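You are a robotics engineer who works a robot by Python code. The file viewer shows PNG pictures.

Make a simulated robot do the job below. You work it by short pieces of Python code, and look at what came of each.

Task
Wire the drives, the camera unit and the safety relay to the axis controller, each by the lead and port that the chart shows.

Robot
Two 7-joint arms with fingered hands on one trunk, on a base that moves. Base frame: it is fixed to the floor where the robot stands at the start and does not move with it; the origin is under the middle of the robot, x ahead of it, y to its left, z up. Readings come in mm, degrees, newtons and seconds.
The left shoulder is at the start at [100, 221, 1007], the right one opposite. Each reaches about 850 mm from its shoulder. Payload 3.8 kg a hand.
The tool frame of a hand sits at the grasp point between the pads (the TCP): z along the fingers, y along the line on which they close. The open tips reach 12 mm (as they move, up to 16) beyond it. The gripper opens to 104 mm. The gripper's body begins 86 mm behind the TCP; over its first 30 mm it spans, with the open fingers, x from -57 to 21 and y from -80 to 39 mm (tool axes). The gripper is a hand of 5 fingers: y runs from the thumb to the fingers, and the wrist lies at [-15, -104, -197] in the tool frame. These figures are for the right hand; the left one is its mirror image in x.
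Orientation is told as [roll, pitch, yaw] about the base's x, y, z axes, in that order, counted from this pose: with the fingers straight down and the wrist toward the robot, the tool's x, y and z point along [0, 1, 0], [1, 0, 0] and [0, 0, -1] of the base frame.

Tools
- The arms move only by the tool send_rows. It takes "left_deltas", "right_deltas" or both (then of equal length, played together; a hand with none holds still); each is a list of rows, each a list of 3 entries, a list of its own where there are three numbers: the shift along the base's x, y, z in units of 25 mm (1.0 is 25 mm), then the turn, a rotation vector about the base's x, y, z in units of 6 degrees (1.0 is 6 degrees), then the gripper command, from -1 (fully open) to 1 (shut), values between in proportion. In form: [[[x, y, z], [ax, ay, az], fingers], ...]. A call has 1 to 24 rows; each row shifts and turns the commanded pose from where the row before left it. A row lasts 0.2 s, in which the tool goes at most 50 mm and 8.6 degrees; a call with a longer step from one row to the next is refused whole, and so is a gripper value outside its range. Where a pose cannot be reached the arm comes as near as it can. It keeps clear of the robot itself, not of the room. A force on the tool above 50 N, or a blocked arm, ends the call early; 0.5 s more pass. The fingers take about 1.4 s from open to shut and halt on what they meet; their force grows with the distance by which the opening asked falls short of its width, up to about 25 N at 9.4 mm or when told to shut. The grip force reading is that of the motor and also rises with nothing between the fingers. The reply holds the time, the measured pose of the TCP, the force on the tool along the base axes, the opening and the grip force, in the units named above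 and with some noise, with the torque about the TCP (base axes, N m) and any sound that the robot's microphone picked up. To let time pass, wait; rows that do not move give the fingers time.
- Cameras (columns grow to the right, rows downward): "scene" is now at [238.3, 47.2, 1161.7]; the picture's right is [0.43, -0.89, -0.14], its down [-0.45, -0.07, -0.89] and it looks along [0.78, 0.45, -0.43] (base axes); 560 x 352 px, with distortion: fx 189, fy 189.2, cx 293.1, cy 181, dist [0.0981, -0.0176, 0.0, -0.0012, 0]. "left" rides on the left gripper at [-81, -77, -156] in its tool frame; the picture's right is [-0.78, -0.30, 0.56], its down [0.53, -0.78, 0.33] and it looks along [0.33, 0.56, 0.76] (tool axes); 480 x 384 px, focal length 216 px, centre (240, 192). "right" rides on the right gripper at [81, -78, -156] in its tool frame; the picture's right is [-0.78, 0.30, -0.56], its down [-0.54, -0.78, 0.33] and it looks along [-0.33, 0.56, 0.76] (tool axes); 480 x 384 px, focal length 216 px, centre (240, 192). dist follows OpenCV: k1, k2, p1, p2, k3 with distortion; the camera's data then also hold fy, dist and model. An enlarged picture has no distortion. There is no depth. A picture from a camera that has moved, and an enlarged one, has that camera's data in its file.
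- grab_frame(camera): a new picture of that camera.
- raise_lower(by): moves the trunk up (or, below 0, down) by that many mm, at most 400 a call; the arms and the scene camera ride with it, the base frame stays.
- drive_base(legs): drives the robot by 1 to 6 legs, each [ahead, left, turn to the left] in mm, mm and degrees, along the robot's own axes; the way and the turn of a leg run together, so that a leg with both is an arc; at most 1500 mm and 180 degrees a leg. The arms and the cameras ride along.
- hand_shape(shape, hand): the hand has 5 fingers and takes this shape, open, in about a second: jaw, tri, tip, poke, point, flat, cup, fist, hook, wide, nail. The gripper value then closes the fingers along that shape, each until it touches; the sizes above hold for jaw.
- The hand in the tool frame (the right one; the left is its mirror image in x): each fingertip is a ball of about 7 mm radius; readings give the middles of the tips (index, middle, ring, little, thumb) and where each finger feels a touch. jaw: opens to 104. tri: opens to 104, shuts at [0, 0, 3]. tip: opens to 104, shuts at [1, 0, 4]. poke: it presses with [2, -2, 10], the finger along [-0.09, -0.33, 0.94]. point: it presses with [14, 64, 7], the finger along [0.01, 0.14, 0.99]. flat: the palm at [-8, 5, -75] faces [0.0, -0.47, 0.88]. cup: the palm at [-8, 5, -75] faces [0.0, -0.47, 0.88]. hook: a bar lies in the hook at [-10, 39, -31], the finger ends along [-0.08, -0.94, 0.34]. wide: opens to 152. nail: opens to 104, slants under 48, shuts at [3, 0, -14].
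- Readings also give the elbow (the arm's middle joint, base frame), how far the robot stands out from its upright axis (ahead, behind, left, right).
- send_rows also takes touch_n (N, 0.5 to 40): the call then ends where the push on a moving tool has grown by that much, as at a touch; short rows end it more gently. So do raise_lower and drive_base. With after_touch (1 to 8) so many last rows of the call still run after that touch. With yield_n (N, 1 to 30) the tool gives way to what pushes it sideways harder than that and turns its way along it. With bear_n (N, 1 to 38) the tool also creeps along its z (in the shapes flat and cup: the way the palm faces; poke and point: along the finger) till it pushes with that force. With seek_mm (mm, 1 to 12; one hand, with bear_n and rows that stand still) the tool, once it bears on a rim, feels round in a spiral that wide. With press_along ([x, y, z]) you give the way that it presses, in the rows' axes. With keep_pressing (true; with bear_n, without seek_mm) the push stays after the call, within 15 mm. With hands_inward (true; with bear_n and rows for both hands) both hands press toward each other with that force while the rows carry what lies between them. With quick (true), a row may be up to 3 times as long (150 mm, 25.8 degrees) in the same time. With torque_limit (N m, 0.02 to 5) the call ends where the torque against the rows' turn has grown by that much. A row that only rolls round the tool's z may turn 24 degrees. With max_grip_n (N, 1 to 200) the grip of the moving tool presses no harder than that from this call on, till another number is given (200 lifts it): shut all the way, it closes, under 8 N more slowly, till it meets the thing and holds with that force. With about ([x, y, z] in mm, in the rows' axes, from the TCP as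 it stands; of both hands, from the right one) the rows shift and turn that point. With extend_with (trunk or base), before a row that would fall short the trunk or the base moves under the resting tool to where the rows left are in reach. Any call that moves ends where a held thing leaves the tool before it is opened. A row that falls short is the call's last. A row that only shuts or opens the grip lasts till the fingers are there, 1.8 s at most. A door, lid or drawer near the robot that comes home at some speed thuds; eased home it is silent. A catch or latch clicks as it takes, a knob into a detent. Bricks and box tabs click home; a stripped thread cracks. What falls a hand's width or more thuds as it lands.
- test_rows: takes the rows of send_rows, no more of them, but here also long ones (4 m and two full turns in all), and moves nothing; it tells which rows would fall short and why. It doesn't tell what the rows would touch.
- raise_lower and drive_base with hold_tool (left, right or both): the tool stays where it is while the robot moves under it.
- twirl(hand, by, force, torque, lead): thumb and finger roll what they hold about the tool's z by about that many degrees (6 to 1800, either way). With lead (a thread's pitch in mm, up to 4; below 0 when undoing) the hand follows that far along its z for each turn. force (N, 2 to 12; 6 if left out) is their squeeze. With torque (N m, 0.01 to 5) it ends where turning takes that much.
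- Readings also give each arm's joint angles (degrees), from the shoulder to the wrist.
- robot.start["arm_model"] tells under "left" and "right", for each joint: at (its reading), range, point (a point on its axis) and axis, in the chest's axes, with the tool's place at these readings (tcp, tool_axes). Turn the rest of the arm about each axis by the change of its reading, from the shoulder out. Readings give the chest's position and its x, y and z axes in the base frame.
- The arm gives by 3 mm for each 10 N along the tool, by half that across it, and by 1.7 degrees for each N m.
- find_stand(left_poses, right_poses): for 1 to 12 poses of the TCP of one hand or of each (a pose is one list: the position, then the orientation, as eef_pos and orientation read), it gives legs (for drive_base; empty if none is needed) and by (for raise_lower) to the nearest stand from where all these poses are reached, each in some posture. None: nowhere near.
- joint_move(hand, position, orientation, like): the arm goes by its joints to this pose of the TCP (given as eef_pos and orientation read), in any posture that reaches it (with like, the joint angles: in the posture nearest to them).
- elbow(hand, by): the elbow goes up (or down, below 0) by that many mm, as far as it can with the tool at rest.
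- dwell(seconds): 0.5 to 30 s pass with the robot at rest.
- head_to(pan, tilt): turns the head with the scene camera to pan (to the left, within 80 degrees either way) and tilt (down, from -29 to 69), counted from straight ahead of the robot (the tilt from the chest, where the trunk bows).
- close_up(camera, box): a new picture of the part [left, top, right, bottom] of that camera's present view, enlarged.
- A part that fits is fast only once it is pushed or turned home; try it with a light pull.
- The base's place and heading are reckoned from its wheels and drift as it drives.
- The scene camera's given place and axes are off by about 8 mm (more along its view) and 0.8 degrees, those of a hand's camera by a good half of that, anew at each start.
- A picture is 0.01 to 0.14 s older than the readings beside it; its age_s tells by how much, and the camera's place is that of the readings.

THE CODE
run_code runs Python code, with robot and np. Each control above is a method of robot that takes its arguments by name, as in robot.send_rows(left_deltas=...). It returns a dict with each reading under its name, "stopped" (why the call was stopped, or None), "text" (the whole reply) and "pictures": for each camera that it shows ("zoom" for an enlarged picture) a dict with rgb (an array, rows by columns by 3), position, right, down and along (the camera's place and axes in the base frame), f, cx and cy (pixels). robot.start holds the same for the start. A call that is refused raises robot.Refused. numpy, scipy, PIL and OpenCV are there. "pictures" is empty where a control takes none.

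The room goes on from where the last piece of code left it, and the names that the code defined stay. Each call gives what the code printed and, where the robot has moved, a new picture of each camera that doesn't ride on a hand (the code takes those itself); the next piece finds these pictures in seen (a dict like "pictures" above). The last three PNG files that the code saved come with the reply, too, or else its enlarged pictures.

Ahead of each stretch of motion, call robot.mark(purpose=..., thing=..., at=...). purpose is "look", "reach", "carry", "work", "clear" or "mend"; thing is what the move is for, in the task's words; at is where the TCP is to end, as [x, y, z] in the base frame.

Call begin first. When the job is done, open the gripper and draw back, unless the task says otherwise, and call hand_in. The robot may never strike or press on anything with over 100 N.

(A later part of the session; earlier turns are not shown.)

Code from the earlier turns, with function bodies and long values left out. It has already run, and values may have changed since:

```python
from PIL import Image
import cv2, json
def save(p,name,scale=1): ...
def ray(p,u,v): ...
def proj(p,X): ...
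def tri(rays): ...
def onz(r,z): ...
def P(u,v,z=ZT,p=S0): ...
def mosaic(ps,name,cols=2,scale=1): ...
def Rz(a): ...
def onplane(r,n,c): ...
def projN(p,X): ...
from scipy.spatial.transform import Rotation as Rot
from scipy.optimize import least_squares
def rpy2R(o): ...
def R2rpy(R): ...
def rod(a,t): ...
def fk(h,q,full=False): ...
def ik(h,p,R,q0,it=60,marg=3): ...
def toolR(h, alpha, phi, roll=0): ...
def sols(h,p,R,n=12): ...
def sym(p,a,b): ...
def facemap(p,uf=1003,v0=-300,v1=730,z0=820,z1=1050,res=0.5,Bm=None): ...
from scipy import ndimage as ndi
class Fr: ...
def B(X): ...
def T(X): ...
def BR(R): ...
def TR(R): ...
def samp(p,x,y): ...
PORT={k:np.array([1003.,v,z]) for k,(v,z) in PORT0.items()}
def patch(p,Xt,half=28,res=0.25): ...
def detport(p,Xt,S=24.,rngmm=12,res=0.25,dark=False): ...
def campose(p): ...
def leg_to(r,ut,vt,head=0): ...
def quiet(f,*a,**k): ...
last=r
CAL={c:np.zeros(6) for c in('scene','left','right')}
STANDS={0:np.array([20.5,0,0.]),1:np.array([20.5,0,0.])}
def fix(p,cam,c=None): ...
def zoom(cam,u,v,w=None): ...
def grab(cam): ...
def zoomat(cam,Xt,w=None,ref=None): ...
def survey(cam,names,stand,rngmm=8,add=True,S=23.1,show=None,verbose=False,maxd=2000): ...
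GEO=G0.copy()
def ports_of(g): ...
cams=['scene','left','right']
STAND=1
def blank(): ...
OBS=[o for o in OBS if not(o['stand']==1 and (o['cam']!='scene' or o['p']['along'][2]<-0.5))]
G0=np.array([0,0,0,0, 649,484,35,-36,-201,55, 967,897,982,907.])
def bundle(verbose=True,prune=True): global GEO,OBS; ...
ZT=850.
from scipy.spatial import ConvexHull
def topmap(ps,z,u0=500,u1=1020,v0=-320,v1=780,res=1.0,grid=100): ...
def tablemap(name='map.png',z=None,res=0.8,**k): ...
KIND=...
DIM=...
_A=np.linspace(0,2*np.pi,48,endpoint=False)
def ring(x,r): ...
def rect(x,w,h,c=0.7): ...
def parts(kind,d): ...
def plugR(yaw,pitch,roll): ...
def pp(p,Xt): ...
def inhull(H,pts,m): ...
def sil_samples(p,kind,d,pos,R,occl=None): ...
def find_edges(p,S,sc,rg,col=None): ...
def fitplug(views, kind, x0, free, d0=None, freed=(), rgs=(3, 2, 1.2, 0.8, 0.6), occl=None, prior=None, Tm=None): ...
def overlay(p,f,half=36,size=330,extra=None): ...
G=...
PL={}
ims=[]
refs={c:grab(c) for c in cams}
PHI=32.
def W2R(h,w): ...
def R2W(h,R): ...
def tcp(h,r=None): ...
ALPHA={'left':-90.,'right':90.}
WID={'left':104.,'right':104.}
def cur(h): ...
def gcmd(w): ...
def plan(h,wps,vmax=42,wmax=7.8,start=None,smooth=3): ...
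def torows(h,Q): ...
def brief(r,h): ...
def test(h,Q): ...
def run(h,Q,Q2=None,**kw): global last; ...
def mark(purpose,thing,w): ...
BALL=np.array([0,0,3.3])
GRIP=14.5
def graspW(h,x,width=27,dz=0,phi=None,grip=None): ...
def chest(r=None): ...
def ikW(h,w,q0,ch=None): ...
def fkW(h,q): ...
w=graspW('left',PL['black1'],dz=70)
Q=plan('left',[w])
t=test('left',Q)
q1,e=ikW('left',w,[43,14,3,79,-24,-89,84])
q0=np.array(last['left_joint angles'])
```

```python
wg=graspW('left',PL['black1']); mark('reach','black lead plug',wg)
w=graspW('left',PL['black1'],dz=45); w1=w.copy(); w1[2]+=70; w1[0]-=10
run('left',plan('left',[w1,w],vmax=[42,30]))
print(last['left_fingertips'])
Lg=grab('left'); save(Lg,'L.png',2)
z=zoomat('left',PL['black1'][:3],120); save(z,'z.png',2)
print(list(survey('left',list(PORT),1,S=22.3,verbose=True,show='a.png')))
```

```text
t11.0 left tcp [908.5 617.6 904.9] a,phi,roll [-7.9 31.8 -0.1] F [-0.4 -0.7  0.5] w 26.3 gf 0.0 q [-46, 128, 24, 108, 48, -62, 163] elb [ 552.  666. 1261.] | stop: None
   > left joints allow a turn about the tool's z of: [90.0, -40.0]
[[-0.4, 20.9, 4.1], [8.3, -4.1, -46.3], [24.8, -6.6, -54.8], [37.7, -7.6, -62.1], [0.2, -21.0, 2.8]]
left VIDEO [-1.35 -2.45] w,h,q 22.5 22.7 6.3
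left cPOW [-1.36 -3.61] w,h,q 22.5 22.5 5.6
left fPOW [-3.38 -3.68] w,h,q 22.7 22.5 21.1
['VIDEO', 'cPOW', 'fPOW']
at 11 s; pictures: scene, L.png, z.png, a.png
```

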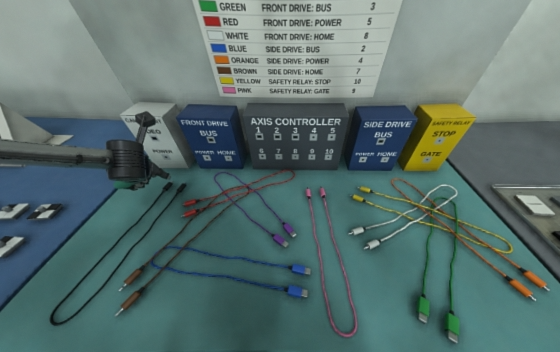

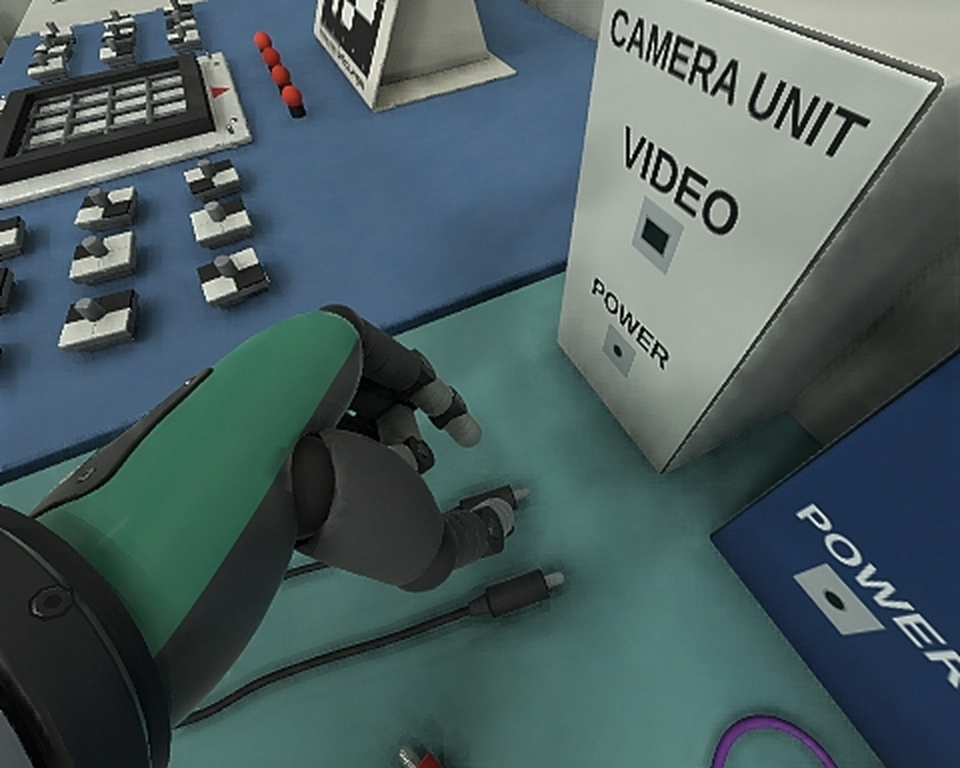

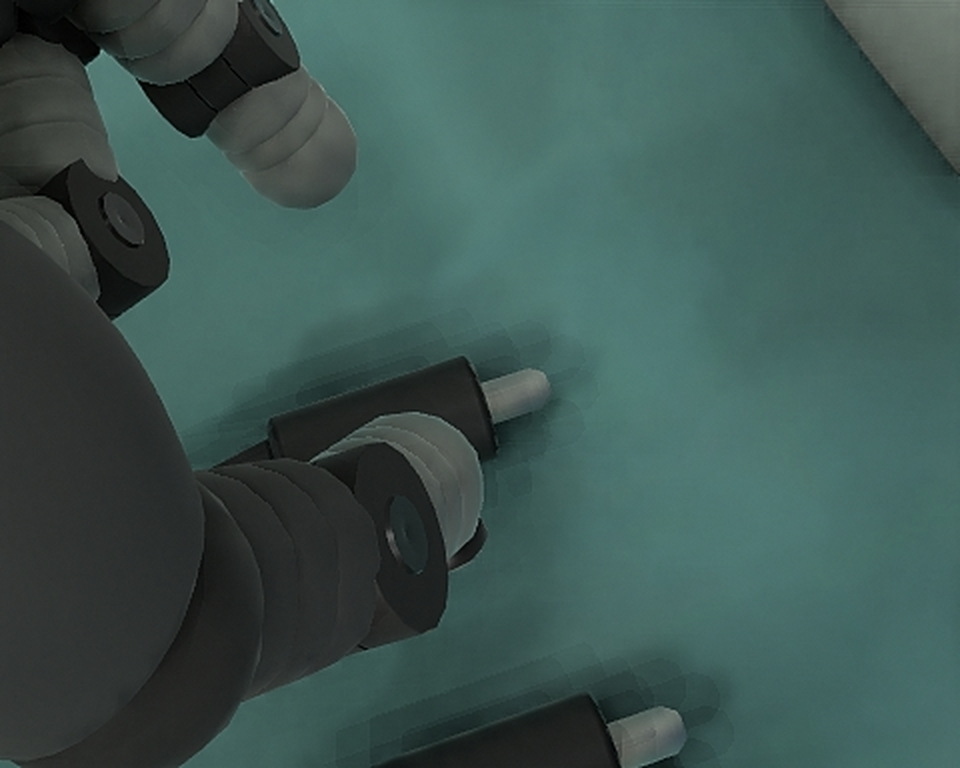

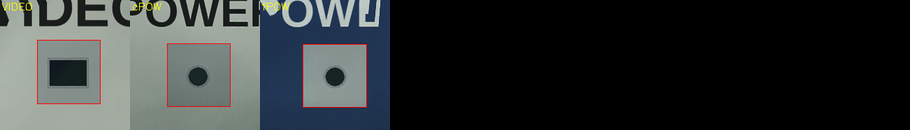

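```python
bundle()
def tips(h,r=None):
    r=r or last; p,R=tcp(h,r); return p+np.array(r[h+'_fingertips'])@R.T
def mkoccl(h,r=None):
    p0,R=tcp(h,r); t=tips(h,r)
    # capsules: thumb and index, from the tips back along the fingers
    caps=[(t[4],t[4]+R@np.array([0,-14,-22.]),10.5),(t[4]+R@np.array([0,-14,-22.]),t[4]+R@np.array([0,-28,-55.]),14),(t[0],t[0]+R@np.array([0,16,-22.]),9.5)]
    def oc(p,pt):
        bad=np.zeros(len(pt),bool)
        for a,b,rr in caps:
            for s in np.linspace(0,1,8):
                X=a+(b-a)*s; sc=p['f']/((B(X)-p['position'])@p['along'])
                bad|=np.linalg.norm(pt-pp(p,X),axis=1)<rr*sc
        return bad
    return oc
ims=[]
for k in('black1','black2'):
    zl=zoomat('left',PL[k][:3]); zs_=zoomat('scene',PL[k][:3]); oc=mkoccl('left')
    f=fitplug([zl],'barrel',PL[k],[0,1,3],rgs=(4,3,2,1.2,.8,.5),occl=oc); print(k,'hand',f['x'],f['inl'],f['n'])
    f=fitplug([zl],'barrel',f['x'],[0,1,3],freed=[0,1,3,4],rgs=(.8,.5,.4),occl=oc); print(k,'hand',f['x'],f['d'],f['inl'],f['n']); ims.append(overlay(zl,f,size=500))
    f=fitplug([zs_],'barrel',PL[k],[0,1,3],rgs=(3,2,1.2,.8),occl=oc); print(k,'scene',f['x'],f['inl'],f['n']); ims.append(overlay(zs_,f,size=500,half=70))
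mosaic(ims,'a.png',2)
```

```text
n 99 median 0.05 max 0.21 bad []
z [970.1 900.1 985.1 910.1] sd 1.36
scene [ 4.82 -1.57 -0.33  0.57 -0.26 -0.02] sd [0.87 1.12 0.96 0.05 0.08 0.05]
left [ 1.59 -0.92  1.37  0.33  0.4   0.01] sd [0.54 0.68 1.36 0.06 0.06 0.07]
right [ 3.34  1.71 -1.96 -0.35 -0.28 -0.29] sd [1.41 0.93 1.03 0.07 0.06 0.08]
stand [ 18.85 -34.08   4.17] pose noise [0.15 0.21 0.29 0.06 0.02 0.02]
black1 hand [925.12 617.96 856.8   -7.73   0.     0.  ] 0.9620253164556962 79
black1 hand [925.1  617.97 856.79  -7.78   0.     0.  ] [27.53 13.57 13.57  9.33  5.46  5.46] 0.9875 80
black1 scene [926.3  619.32 856.8   -7.97   0.     0.  ] 0.7857142857142857 126
black2 hand [918.95 574.26 856.8   -7.85   0.     0.  ] 0.968 125
black2 hand [919.05 574.27 856.74  -7.94   0.     0.  ] [27.84 13.47 13.47  9.2   5.48  5.48] 0.9838709677419355 124
black2 scene [919.86 575.57 856.8   -7.62   0.     0.  ] 0.6991869918699187 123
at 11 s; pictures: a.png
```

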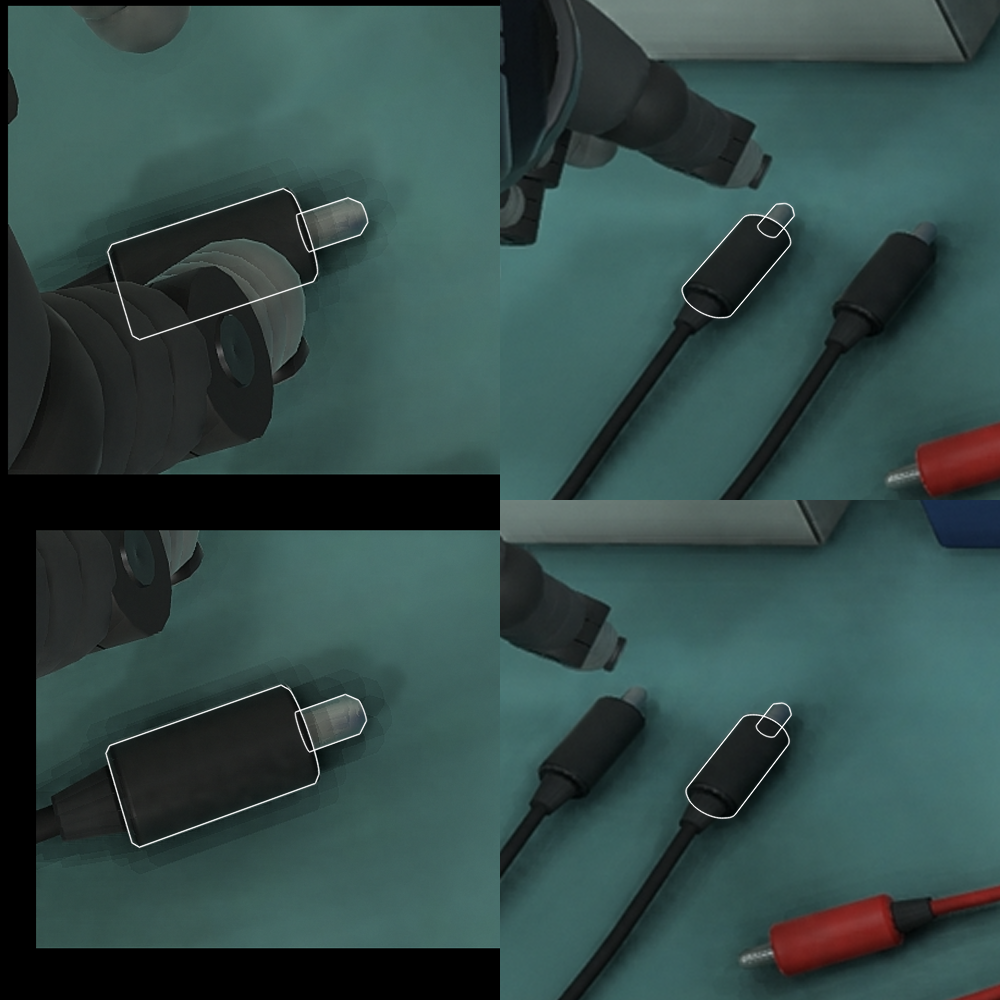

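```python
PL['black1']=np.array([925.1,618.0,856.8,-7.8,0,0]); PL['black2']=np.array([919,574.3,856.8,-7.9,0,0])
DIM['barrel']=np.array([27.9,13.55,13.55,9.3,5.48,5.48])
def descend(h,wg,over=3,slow=5,touch=2.0):
    a=wg.copy(); a[2]+=slow
    Q=plan(h,[a],vmax=6,smooth=2)
    n=int(round(slow+over)); ex=np.repeat(a[None],n,0); ex[:,2]-=np.arange(1,n+1)
    return run(h,np.r_[Q,ex],touch_n=touch)
wg=graspW('left',PL['black1']); print(wg)
descend('left',wg)
print(tips('left'), last['left_fingertips'])
zl=zoomat('left',PL['black1'][:3]); zs_=zoomat('scene',PL['black1'][:3],70)
mosaic([zl,zs_],'a.png',2,1.3)
```

```text
[909.   620.21 859.8   -7.8   32.     0.    27.  ]
t14.1 left tcp [909.  620.  862.6] a,phi,roll [-7.9 32.4 -0.1] F [ 0.3 -0.4  0.1] w 26.4 gf 0.1 q [-53, 130, 26, 105, 43, -60, 169] elb [ 568.  662. 1241.] | stop: stopped in row 12 (left hand): the force on the tool changed by as much as was asked; the commanded pose now lies on the row's line, as far along as the tool got
   > left_touch: [-, -, -, -, [6.4, -23.3, 12.7]]
   > left joints allow a turn about the tool's z of: [100.0, -40.0]
   > stopped in row 12 (left hand): the force on the tool changed by as much as was asked; the commanded pose now lies on the row's line, as far along as the tool got
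[[914.33 640.33 859.32]
 [876.9  620.33 897.25]
 [858.24 620.37 895.59]
 [843.44 621.4  894.85]
 [907.42 598.99 860.17]] [[-0.4, 20.9, 4.1], [8.3, -4.1, -46.3], [24.8, -6.6, -54.8], [37.7, -7.6, -62.1], [0.2, -21.0, 2.8]]
at 14 s; pictures: scene, a.png
```

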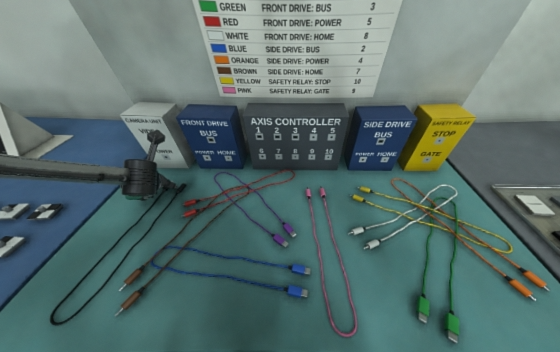

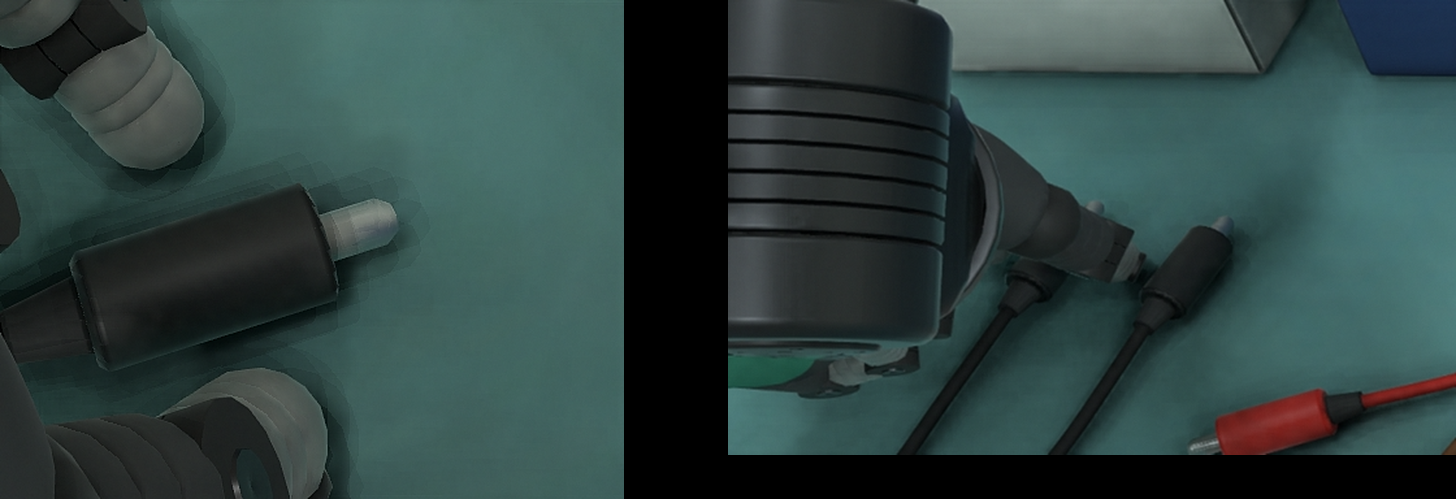

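```python
def inhand(h,x,r=None):
    p,R=tcp(h,r); return R.T@(x[:3]-p),R.T@plugR(*x[3:])
def fromhand(h,ih,r=None):
    p,R=tcp(h,r); e=Rot.from_matrix(R@ih[1]).as_euler('ZYX',degrees=True); return np.r_[p+R@ih[0],e[0],-e[1],e[2]]
oc=mkoccl('left')
f0=fitplug([zl],'barrel',PL['black1'],[0,1,3],freed=[0,1,3,4],rgs=(2,1.2,.8,.5,.4),occl=oc); print(f0['x'],f0['d'],f0['inl'],f0['n'])
def grip(h,width,n=1,**kw):
    global last
    last=robot.send_rows(**{h+'_deltas':[[[0,0,0],[0,0,0],gcmd(width)]]*n},**kw); WID[h]=width; brief(last,h); return last
grip('left',0)
print(last['left_fingertips'],tips('left')[[0,4]])
zl2=zoomat('left',PL['black1'][:3]); zs2=zoomat('scene',PL['black1'][:3],70); oc=mkoccl('left')
f1=fitplug([zl2],'barrel',f0['x'],[0,1,2,3,4],d0=f0['d'],rgs=(2,1.2,.8,.5,.4),occl=oc); print(f1['x'],f1['sd'],f1['inl'],f1['n'])
mosaic([overlay(zl2,f1,size=600,half=28),overlay(zs2,f1,size=600,half=60)],'a.png',2)
```

```text
[926.44 618.58 856.93  -7.97   0.     0.  ] [28.09 13.87 13.87  9.05  5.47  5.47] 0.8712121212121212 132
t15.6 left tcp [908.9 619.9 862.8] a,phi,roll [-7.9 32.4  0. ] F [0.4 0.7 2.1] w 7.7 gf 11.4 q [-53, 130, 26, 105, 43, -60, 169] elb [ 567.  662. 1243.] | stop: None
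   > left_mean force: [-0.03, -0.12, 1.41]
   > left_touch: [[-0.4, 7.0, 5.2], -, -, -, [0.3, -5.7, 4.5]]
   > right_mean force: [-0.08, 0.08, 0.08]
   > left joints allow a turn about the tool's z of: [100.0, -40.0]
[[-2.1, 11.3, 4.7], [8.5, -3.9, -51.5], [25.3, -6.4, -59.9], [36.1, -8.4, -66.3], [-0.1, -11.4, 3.9]] [[914.73 630.49 859.96]
 [909.53 608.3  859.56]]
[926.53 617.46 857.23 -15.77   3.55   0.  ] [0.21 0.34 0.86 0.83 1.71] 0.9861111111111112 72
at 16 s; pictures: scene, a.png
```

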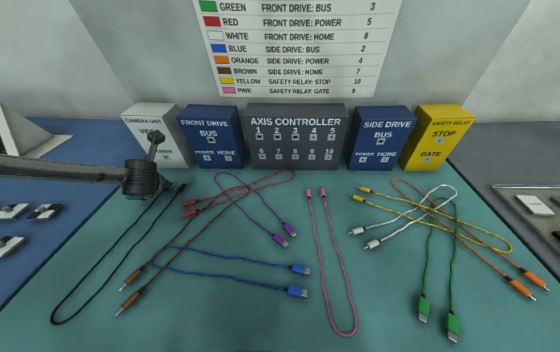

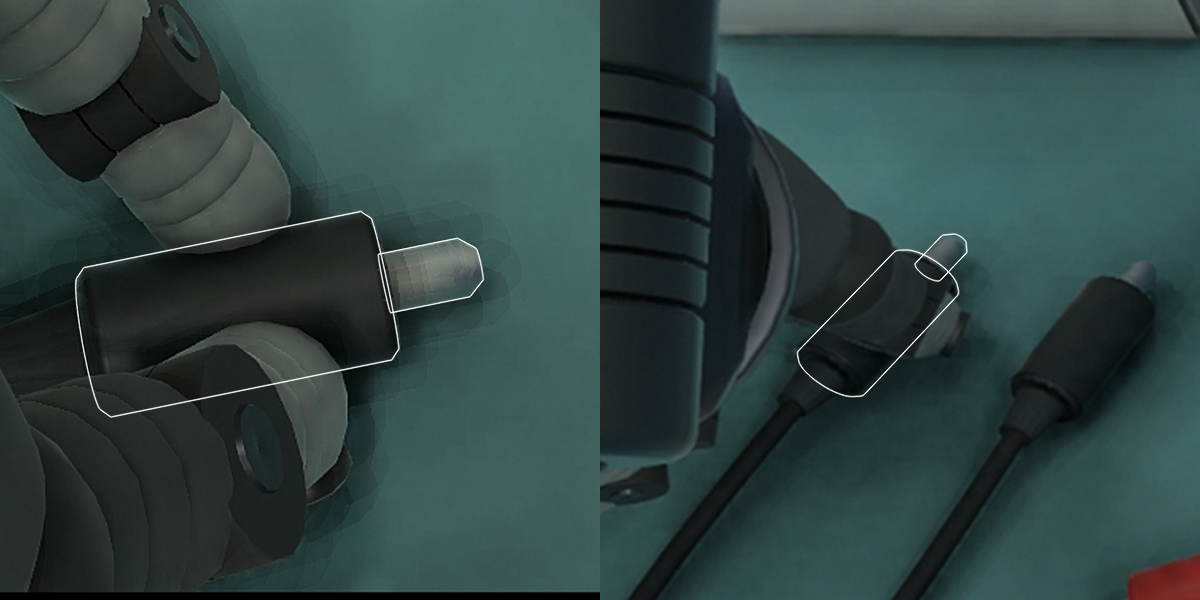

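```python
def portW(h,ih,port,gap,kind,off=(0,0)):
    # tool pose that puts the plug's tip 'gap' before the port, square to the face
    if kind in('barrel','jack'):
        R0=W2R(h,[0,0,0,0,PHI,0]); n=R0@ih[1][:,0]
        yaw=np.degrees(np.arctan2(n[1],n[0])); pit=np.degrees(np.arcsin(n[2]))
        R=plugR(yaw,pit,0).T@R0
    else: R=ih[1].T
    p=PORT[port]+np.array([-(DIM[kind][3]+gap),off[0],off[1]])-R@ih[0]
    return np.r_[p,R2W(h,R),WID[h]]
x=f1['x'].copy(); x[4]=1; x[3]=-14.7
IH={'left':inhand('left',x)}
wp=portW('left',IH['left'],'cPOW',12,'barrel'); print(wp)
mark('carry','black lead plug to camera unit POWER',portW('left',IH['left'],'cPOW',-9.3,'barrel'))
a=cur('left'); a[2]+=22
b=wp.copy(); b[0]-=18
Q=plan('left',[a,b,wp],vmax=[8,14,10]); test('left',Q)
run('left',Q)
x=fromhand('left',IH['left'])
zl=zoomat('left',x[:3]+[8,0,0],100); zs_=zoomat('scene',x[:3],70); oc=mkoccl('left')
f1=fitplug([zl],'barrel',x,[0,1,2,3,4],d0=f0['d'],rgs=(3,2,1.2,.8,.5,.4),occl=oc); print(x,f1['x'],f1['sd'],f1['inl'],f1['n'])
mosaic([overlay(zl,f1,size=650,half=40),overlay(zs_,f1,size=650,half=60)],'a.png',2)
survey('left',['VIDEO','cPOW','fPOW','fBUS'],1,S=22.3,verbose=True);survey('scene',['VIDEO','cPOW','fPOW','fBUS'],1,S=22.3,verbose=True,add=False)
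```

```text
[964.16 646.88 905.97   6.85  31.4    0.07   0.  ]
every row is in reach
left fingertips at the last pose, as now bent (base frame): [[668.0, 940.0, 904.0], [640.0, 910.0, 946.0], [625.0, 899.0, 944.0], [614.0, 893.0, 944.0], [675.0, 919.0, 904.0]]
t18.1 left tcp [965.5 646.7 906.8] a,phi,roll [ 6.7 31.3  0.3] F [-0.  -0.1 -0.5] w 8.3 gf 10.9 q [-57, 139, 33, 87, 63, -66, 162] elb [ 603.  629. 1244.] | stop: None
   > left_touch: [[-0.5, 6.9, 4.7], -, -, -, [-0.1, -5.9, 5.2]]
   > left joints allow a turn about the tool's z of: [110.0, -50.0]
[983.07 648.84 900.89  -0.1   -0.13   0.17] [982.05 649.24 897.3    5.5    3.16   0.17] [0.16 0.52 1.14 0.79 1.64] 1.0 74
scene fPOW [0.73 0.6 ] w,h,q 22.5 22.3 15.0
scene fBUS [0.69 0.67] w,h,q 22.3 22.5 16.8
at 18 s; pictures: scene, a.png
```

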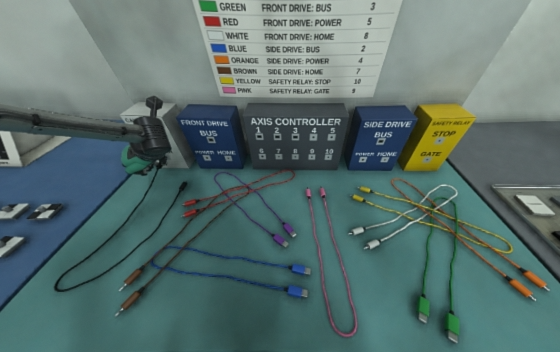

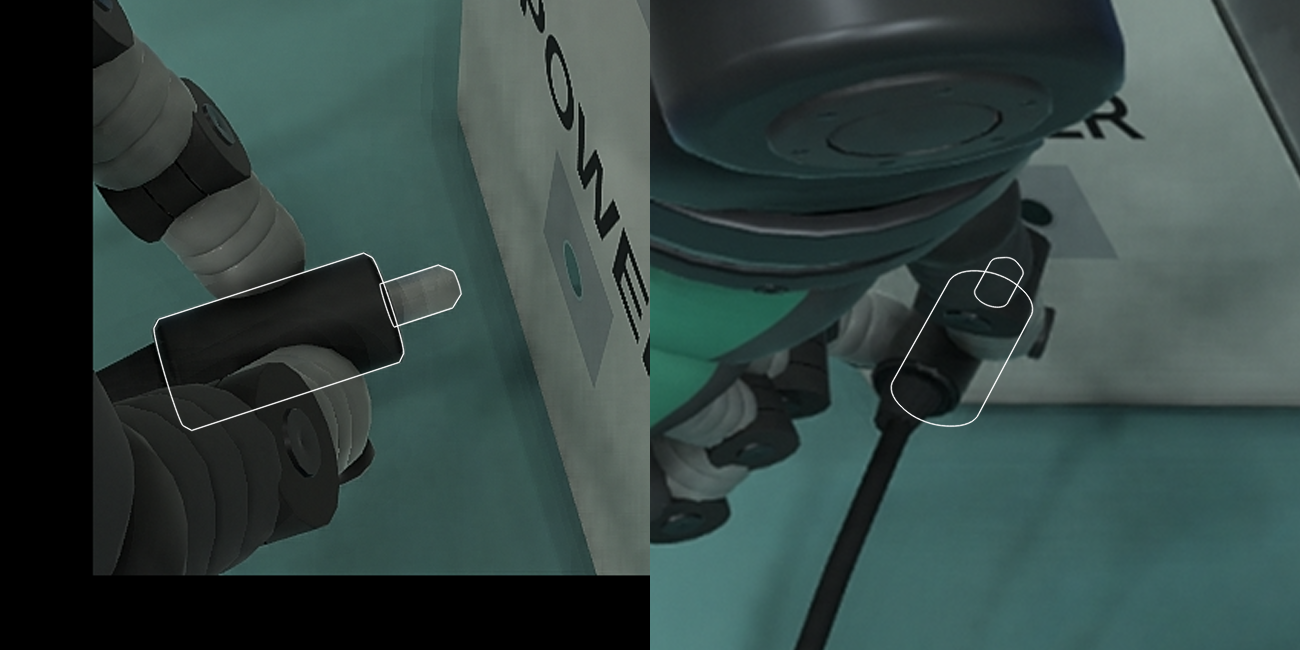

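```python
def fitport(p,k,S=22.3,rgs=(4,2,1,.6),occl=None):
    # plate outline fitted in the picture itself; returns the shift of its centre in the face plane
    c=PORT[k].copy(); s=S
    t=np.linspace(-.42,.42,22); o=np.ones_like(t)*.5
    E=np.r_[np.c_[o,t],np.c_[-o,t],np.c_[t,o],np.c_[t,-o]]; Tn=np.repeat([[0,1],[0,1],[1,0],[1,0]],len(t),0)
    X=lambda c,s:c+np.c_[np.zeros(len(E)),E*s]
    sc=p['f']/((B(c)-p['position'])@p['along'])
    for rg in rgs:
        a=pp(p,X(c,s)); d=pp(p,X(c,s)+np.c_[np.zeros(len(E)),Tn])-a; d/=np.linalg.norm(d,axis=1)[:,None]; n=np.c_[d[:,1],-d[:,0]]
        n*=np.sign(((a-pp(p,c))*n).sum(1))[:,None]
        h,w=p['rgb'].shape[:2]; ok=(a[:,0]>4)&(a[:,0]<w-4)&(a[:,1]>4)&(a[:,1]<h-4)
        if occl is not None: ok&=~occl(p,a)
        ts=np.arange(-rg*sc-3,rg*sc+3.01,.5); C=samp(p,a[:,0,None]+n[:,0,None]*ts,a[:,1,None]+n[:,1,None]*ts)
        C=ndi.gaussian_filter1d(C,1.6,axis=1); ch=C[...,2] if k in('STOP','GATE') else C.mean(2)
        g=np.gradient(ch,axis=1)*(1 if k in('VIDEO','cPOW') else -1); g=np.clip(g,0,None)
        wt=np.exp(-.5*(ts/(rg*sc*.9))**2); wt[:5]=0; wt[-5:]=0
        j=(np.minimum(g,3)*wt+g*1e-3).argmax(1); off=np.zeros(len(a))
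        for i,jj in enumerate(j):
            jj=min(max(jj,5),len(ts)-6); jj=min(max(jj-5+g[i,jj-5:jj+6].argmax(),4),len(ts)-5); b=g[i,jj-4:jj+5]; b=np.clip(b-.6*b.max(),0,None); off[i]=(b@ts[jj-4:jj+5])/max(b.sum(),1e-9); ok[i]&=g[i,jj]>0.4
        e=a+n*off[:,None]
        if ok.sum()<12: return None
        fr=lambda y:(((pp(p,X(np.r_[c[0],y[:2]],y[2]))-e)*n).sum(1)/sc)[ok]
        r_=least_squares(lambda y:np.r_[fr(y),(y[2]-S)*.3],np.r_[c[1:],s],loss='cauchy',f_scale=max(.1,rg*.15)); c[1:]=r_.x[:2]; s=r_.x[2]
    e_=fr(r_.x); inl=np.zeros(len(E),bool); inl[ok]=np.abs(e_)<.25
    return dict(X=c,S=s,px=pp(p,c),sides=inl.reshape(4,-1).sum(1),quad=pp(p,c+np.array([[0,1,1],[0,1,-1],[0,-1,-1],[0,-1,1]])*s/2))
zp=zoomat('left',PORT['cPOW']); d=fitport(zp,'cPOW',rgs=(2,1,.6)); print(d['X']-PORT['cPOW'],d['S'],d['sides'])
im=zp['rgb'].copy(); cv2.polylines(im,[np.round((d['quad']-.5)*16).astype(np.int32)],True,(255,0,0),1,cv2.LINE_AA,4)
zp2=zoomat('left',PORT['VIDEO'],120); d=fitport(zp2,'VIDEO',rgs=(2,1,.6)); print(d['X']-PORT['VIDEO'],d['S'],d['sides'])
f2=fitplug([zl,zs_],'barrel',x,[0,1,2,3,4],d0=f0['d'],rgs=(2,1.2,.8,.5,.4),occl=oc); print(f2['x'],f2['sd'],f2['inl'],f2['n'])
f2=fitplug([zl,zs_],'barrel',f2['x'],[0,1,2,3,4],d0=f0['d'],freed=[0,1,3,4],rgs=(.8,.5,.4),occl=oc); print(f2['x'],f2['d'],f2['sd'],f2['inl'],f2['n'])
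ov=overlay(zs_,f2,size=600,half=30); ov=(np.clip((ov/255.)**0.6,0,1)*255).astype(np.uint8)
mosaic([im,zp2['rgb'],overlay(zl,f2,size=600,half=30),ov],'a.png',2)
```

```text
[0.   1.78 9.64] 21.0865713169512 [ 5  4 15 15]
[ 0.   -4.42  2.46] 14.008578081474447 [ 0 13 21 22]
[980.95 645.65 905.19   8.01  -0.99   0.17] [0.09 0.23 0.5  0.53 1.12] 0.7590361445783133 83
[981.24 645.35 906.16   5.5    2.94   0.17] [27.74 13.16 13.16  8.58  5.36  5.36] [0.18 0.3  0.72 1.33 2.58 0.54 0.17 0.28 0.11] 0.9069767441860465 86
at 18 s; pictures: a.png
```

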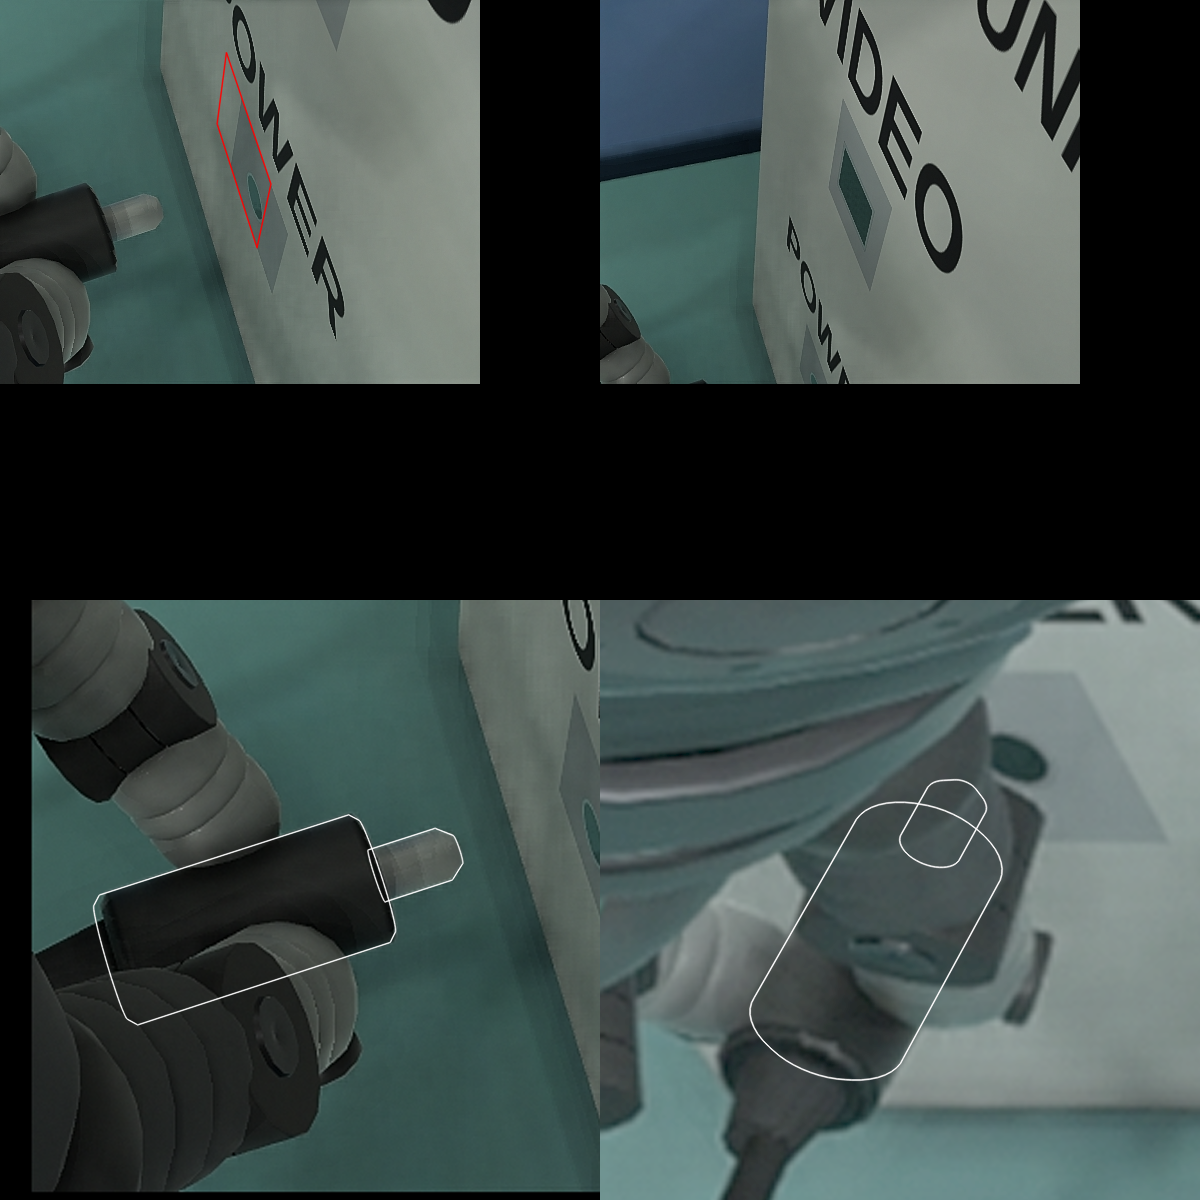

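```python
def camtool(h,p,r=None):
    r=r or last; R=rpy2R(r[h+'_orientation']); raw=p['raw']
    return R.T@(raw['position']-np.array(r[h+'_eef_pos'])),R.T@raw['along']
print(camtool('left',zl),camtool('left',grab('left')))
for k in('cPOW','VIDEO','fPOW','fBUS'):
    z=zoomat('left',PORT[k],110); d=detport(z,PORT[k],22.3,18,dark=k in('VIDEO','cPOW')); print(k,d['X']-PORT[k],d['w'],d['h'],d['q'],d['ok'])
    if k=='cPOW': v1=d['vis']
    if k=='VIDEO': v2=d['vis']
g=grab('left'); im=cv2.resize(g['rgb'],None,fx=2,fy=2,interpolation=cv2.INTER_CUBIC)
for k in PORT:
    if (B(PORT[k])-g['position'])@g['along']>20: cv2.circle(im,tuple(np.round(pp(g,PORT[k])*2).astype(int)),3,(255,0,0),1)
for t in tips('left'): cv2.circle(im,tuple(np.round(pp(g,t)*2).astype(int)),3,(255,255,0),1)
Image.fromarray(im).save('L.png'); mosaic([v1,v2],'a.png',2,1.5)
```

```text
(array([ -80.49,  -76.98, -154.47]), array([0.34, 0.55, 0.76])) (array([ -80.49,  -76.98, -154.47]), array([0.34, 0.55, 0.76]))
cPOW [ 0.   -5.56  9.74] 20.908792432123914 21.012088723840336 3.6296284 True
VIDEO [ 0.   -5.73 12.21] 20.89825009865829 22.442029953939354 3.1747732 True
fPOW [ 0.   15.69 15.01] 20.807479083711186 25.281952728890353 0.17623954 False
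fBUS [ 0.   32.44 18.84] -1.6146935000287257 28.812958008023593 -0.0 False
at 18 s; pictures: L.png, a.png
```

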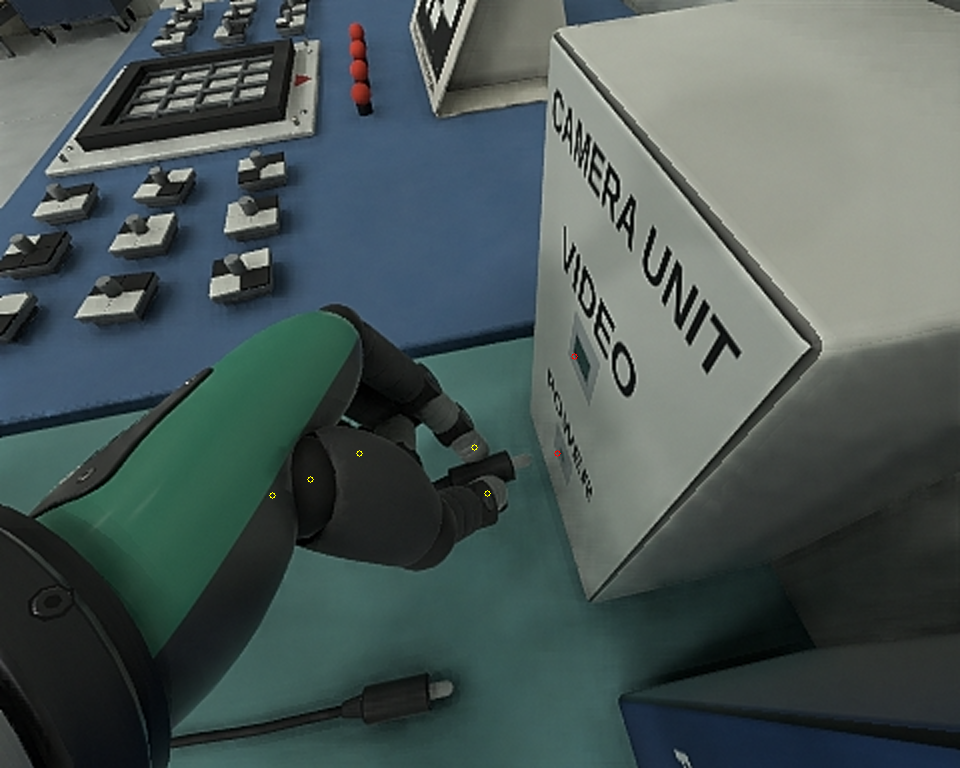

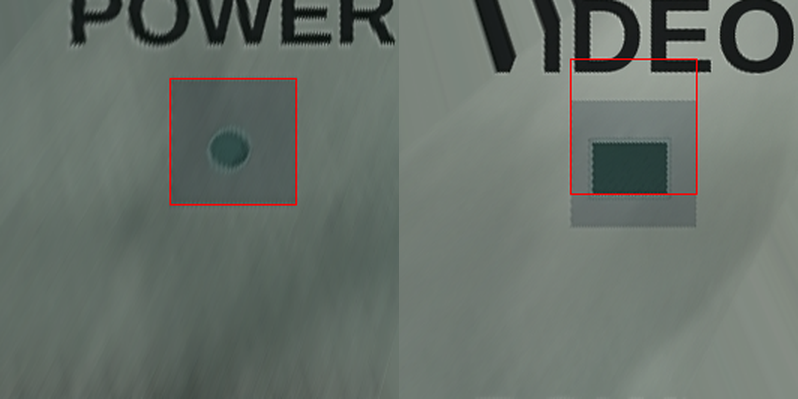

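```python
print(g['age_s'],g['raw']['position'],last['time'],last['left_eef_pos'])
last=robot.dwell(seconds=0.5); brief(last,'left')
g=grab('left'); print(g['age_s'],g['raw']['position'],last['left_eef_pos'],camtool('left',g))
for k in('cPOW','VIDEO'):
    z=zoomat('left',PORT[k],110); d=detport(z,PORT[k],21.5,14,dark=True); print(k,d['X']-PORT[k],d['w'],d['h'],d['q'],d['ok'])
print(last['text']); blank()
```

```text
0.122 [ 694.   853.  1080.2] 18.1 [670.7, 928.2, 906.8]
t18.6 left tcp [965.3 646.6 906.6] a,phi,roll [ 6.7 31.3  0.3] F [ 0.4  0.5 -0.7] w 8.3 gf 10.9 q [-57, 139, 33, 87, 63, -66, 162] elb [ 603.  629. 1244.] | stop: None
   > left_mean force: [0.1, -0.04, -0.23]
   > left_touch: [[-0.3, 6.2, 5.5], -, -, -, [0.1, -5.7, 5.2]]
   > right_mean force: [-0.12, 0.13, 0.25]
0.098 [ 693.6  852.8 1080.1] [670.5, 928.0, 906.6] (array([ -80.38,  -76.89, -154.65]), array([0.33, 0.55, 0.76]))
cPOW [ 0.   -3.17  5.17] 21.506906533817176 21.549799138831403 3.6684225 True
VIDEO [ 0.   -3.35  3.21] 21.438569783094064 21.62588237730968 5.4800506 True
time: 18.6
left_eef_pos: [670.5, 928.0, 906.6]
left_orientation: [-31.3, -0.3, 115.6]
left_force: [0.2, 0.6, -0.7]
left_mean force: [0.1, -0.04, -0.23]
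left_moment: [-0.02, -0.02, 0.01]
left_gripper_width: 8.3
left_grip_force: 10.9
left_shape: tip
left_fingertips: [[-0.9, 11.3, 3.8], [8.1, -2.4, -58.5], [25.1, -4.1, -64.6], [36.9, -4.9, -70.0], [0.1, -11.3, 2.9]]
left_touch: [[-0.3, 6.2, 5.5], -, -, -, [0.1, -5.7, 5.2]]
left_joint angles: [-57.0, 139.0, 32.9, 86.9, 63.1, -65.9, 161.8]
left_elbow: [333.6, 794.3, 1244.0]
right_eef_pos: [630.2, 467.1, 1446.1]
right_orientation: [0.0, 0.1, 19.8]
right_force: [-0.2, 0.2, 0.6]
right_mean force: [-0.12, 0.13, 0.25]
right_moment: [0.02, 0.02, -0.02]
right_gripper_width: 103.5
right_grip_force: 0.0
right_shape: jaw
right_fingertips: [[6.2, 58.1, 3.6], [-10.6, 59.0, 5.0], [-27.6, 59.3, 0.1], [-42.3, 57.2, -19.6], [-0.8, -59.2, 1.4]]
right_joint angles: [146.8, 4.0, -68.7, 48.5, 85.1, -115.1, 45.8]
right_elbow: [508.0, 200.3, 1397.8]
trunk travel left (down, up): [-243.0, 214.0]
robot x, y, heading: [221.0, 326.7, 19.9]
stands out: [640.0, 345.0, 478.0, 362.0]
chest position: [227.3, 328.1, 1171.7]
chest axes: [[0.9336, 0.3372, -0.1207], [-0.3397, 0.9405, -0.0001], [0.1135, 0.0411, 0.9927]]
head pan, tilt: [0.0, 38.1]
at 19 s; pictures: scene, n.png
```

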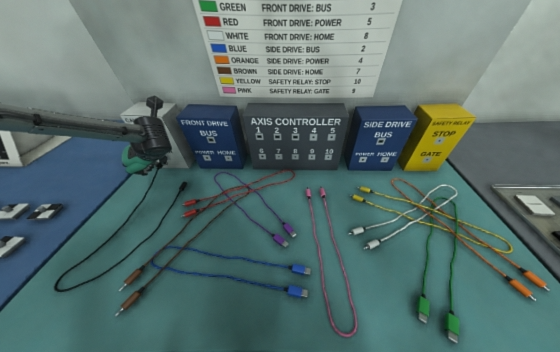

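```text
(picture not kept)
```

```python
for o in OBS:
    o['dirty']= o['stand']==0 or o['cam']=='scene' or (o['cam']=='left' and o['p']['position'][2]<1300)
def bundle(verbose=True,prune=True):
    global GEO,OBS
    sk=sorted(set(o['stand'] for o in OBS)); names=list(PORT)
    ci=np.array([cams.index(o['cam']) for o in OBS]); si=np.array([sk.index(o['stand']) for o in OBS]); pi=np.array([names.index(o['port']) for o in OBS])
    pos=np.array([o['p']['position'] for o in OBS]); M=np.array([np.array([o['p']['right'],o['p']['down'],o['p']['along']]).T for o in OBS])
    dirs=np.array([[(o['px'][0]-o['p']['cx'])/o['p']['f'],(o['px'][1]-o['p']['cy'])/o['p']['f'],1] for o in OBS]); dirs/=np.linalg.norm(dirs,axis=1)[:,None]
    keys={}; gi=np.array([keys.setdefault((o['cam'],o['stand'],o.get('dirty',False),tuple(np.round(o['p']['position'],1))),len(keys)) for o in OBS]); ng=len(keys)
    nsd=np.array([[1.5,1.5,1.5,.2,.2,.2] if k[2] else [.15,.15,.15,.03,.03,.03] for k in keys])
    e1=np.cross(dirs,[0,1,0]); e1/=np.linalg.norm(e1,axis=1)[:,None]; e2=np.cross(dirs,e1)
    S0_=np.array([STANDS[k] for k in sk])
    def un(x): return np.r_[G0[:10],G0[10:]+x[0]],x[1:19].reshape(3,6),x[19:19+3*len(sk)].reshape(-1,3),x[19+3*len(sk):].reshape(-1,6)
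    P0=ports_of(G0); X0=np.array([P0[k] for k in names])[pi]
    def res(x,rawout=False):
        g,c,s,n=un(x); X=X0+[0,0,x[0]]
        a=np.radians(s[si,0]); Xb=np.stack([np.cos(a)*X[:,0]-np.sin(a)*X[:,1]+s[si,1],np.sin(a)*X[:,0]+np.cos(a)*X[:,1]+s[si,2],X[:,2]],1)
        cc=c[ci]+n[gi]
        d=np.einsum('nij,ni->nj',M,Xb-pos)-cc[:,:3]
        d=Rot.from_rotvec(np.radians(cc[:,3:])).inv().apply(d)
        e=np.stack([(d*e1).sum(1),(d*e2).sum(1)],1)
        if rawout: return e
        e=e/(0.06+np.linalg.norm(d,axis=1)[:,None]*1e-4)
        e=e*(1+(e**2).sum(1,keepdims=True)/9)**-0.35
        return np.r_[e.ravel(),x[0]/30,(c/np.array([[6,6,8,.6,.6,.6],[4,4,5,.4,.4,.4],[4,4,5,.4,.4,.4]])).ravel(),((s-S0_)/[5,60,60]).ravel(),(n/nsd).ravel()]
    x0=np.r_[GEO[10]-G0[10],np.array([CAL[c] for c in cams]).ravel(),S0_.ravel(),np.zeros(6*ng)]
    s=least_squares(res,x0,x_scale='jac',max_nfev=40)
    g,c,st,n=un(s.x); e=np.linalg.norm(res(s.x,True),axis=1)
    GEO=g.copy(); PORT.update(ports_of(g))
    for i,k in enumerate(cams): CAL[k]=c[i].copy()
    for i,k in enumerate(sk): STANDS[k]=st[i].copy()
    Fr.th=np.radians(STANDS[STAND][0]); Fr.t=np.array([*STANDS[STAND][1:],0])
    if verbose:
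        sd=np.sqrt(np.diag(np.linalg.inv(s.jac.T@s.jac)))
        print('n',len(e),'median',np.median(e).round(2),'max',e.max().round(2),'bad',[(OBS[i]['cam'],OBS[i]['port'],float(e[i].round(1))) for i in np.where(e>0.7)[0]])
        print('z',g[10:],'sd',sd[0].round(2))
        for i,k in enumerate(cams): print(k,c[i],'sd',sd[1+6*i:7+6*i])
        cl=[i for k,i in keys.items() if not k[2]]
        print('stand',STANDS[STAND],'clean pose noise',np.abs(n[cl]).max(0))
    if prune: OBS=[o for o,ee in zip(OBS,e) if ee<1.0]
print(list(survey('left',list(PORT),1,S=21.8,rngmm=8)))
print(list(survey('scene',list(PORT),1,S=22.4)))
print(list(survey('right',list(PORT),1,S=22.4,show='a.png')))
bundle()
x=fromhand('left',IH['left'])
zl=zoomat('left',x[:3]+[8,0,0],100); zs_=zoomat('scene',x[:3],70); oc=mkoccl('left')
f1=fitplug([zl],'barrel',x,[0,1,2,3,4],d0=f0['d'],rgs=(3,2,1.2,.8,.5,.4),occl=oc); print(x,f1['x'],f1['sd'],f1['inl'],f1['n'])
f2=fitplug([zl,zs_],'barrel',f1['x'],[0,1,2,3,4],d0=f0['d'],freed=[0,1,3,4],rgs=(2,1.2,.8,.5,.4),occl=oc); print(f2['x'],f2['d'],f2['sd'],f2['inl'],f2['n'])
def gam(im,g=.6): return (np.clip((im/255.)**g,0,1)*255).astype(np.uint8)
mosaic([overlay(zl,f1,size=500,half=30),gam(overlay(zs_,f1,size=500,half=30)),overlay(zl,f2,size=500,half=30),gam(overlay(zs_,f2,size=500,half=30))],'b.png',2)
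```

```text
['VIDEO', 'cPOW']
['fBUS', 'fPOW', 'fHOME', 'sBUS', 'sPOW', 'sHOME', 'STOP', 'GATE', '1', '6', '2', '7', '3', '8', '4', '9', '5', '10']
['VIDEO', 'fBUS', 'fPOW', 'fHOME', 'sBUS', 'sPOW', 'sHOME', '1', '6', '2', '7', '3', '8', '4', '9', '5', '10']
n 136 median 0.04 max 0.19 bad []
z [968.95 898.95 983.95 908.95] sd 2.1
scene [ 4.43 -1.29  1.47  0.54 -0.21  0.02] sd [1.15 1.7  1.77 0.06 0.09 0.09]
left [ 1.3  -1.3   2.74  0.29  0.41  0.01] sd [0.67 0.87 2.05 0.06 0.06 0.1 ]
right [ 3.48  1.77 -0.86 -0.38 -0.31 -0.26] sd [1.77 0.82 1.61 0.08 0.05 0.1 ]
stand [ 18.83 -33.49   5.11] clean pose noise [0.02 0.01 0.01 0.   0.01 0.  ]
[981.74 648.35 900.69  -0.08  -0.13   0.17] [980.35 649.27 897.46   5.45   3.63   0.17] [0.13 0.43 0.95 0.83 1.72] 0.9863013698630136 73
[980.04 648.44 899.39   6.19   1.74   0.17] [27.68 13.59 13.59  9.07  5.5   5.5 ] [0.14 0.29 0.68 0.96 1.97 0.24 0.12 0.24 0.11] 0.95 100
at 19 s; pictures: a.png, b.png
```

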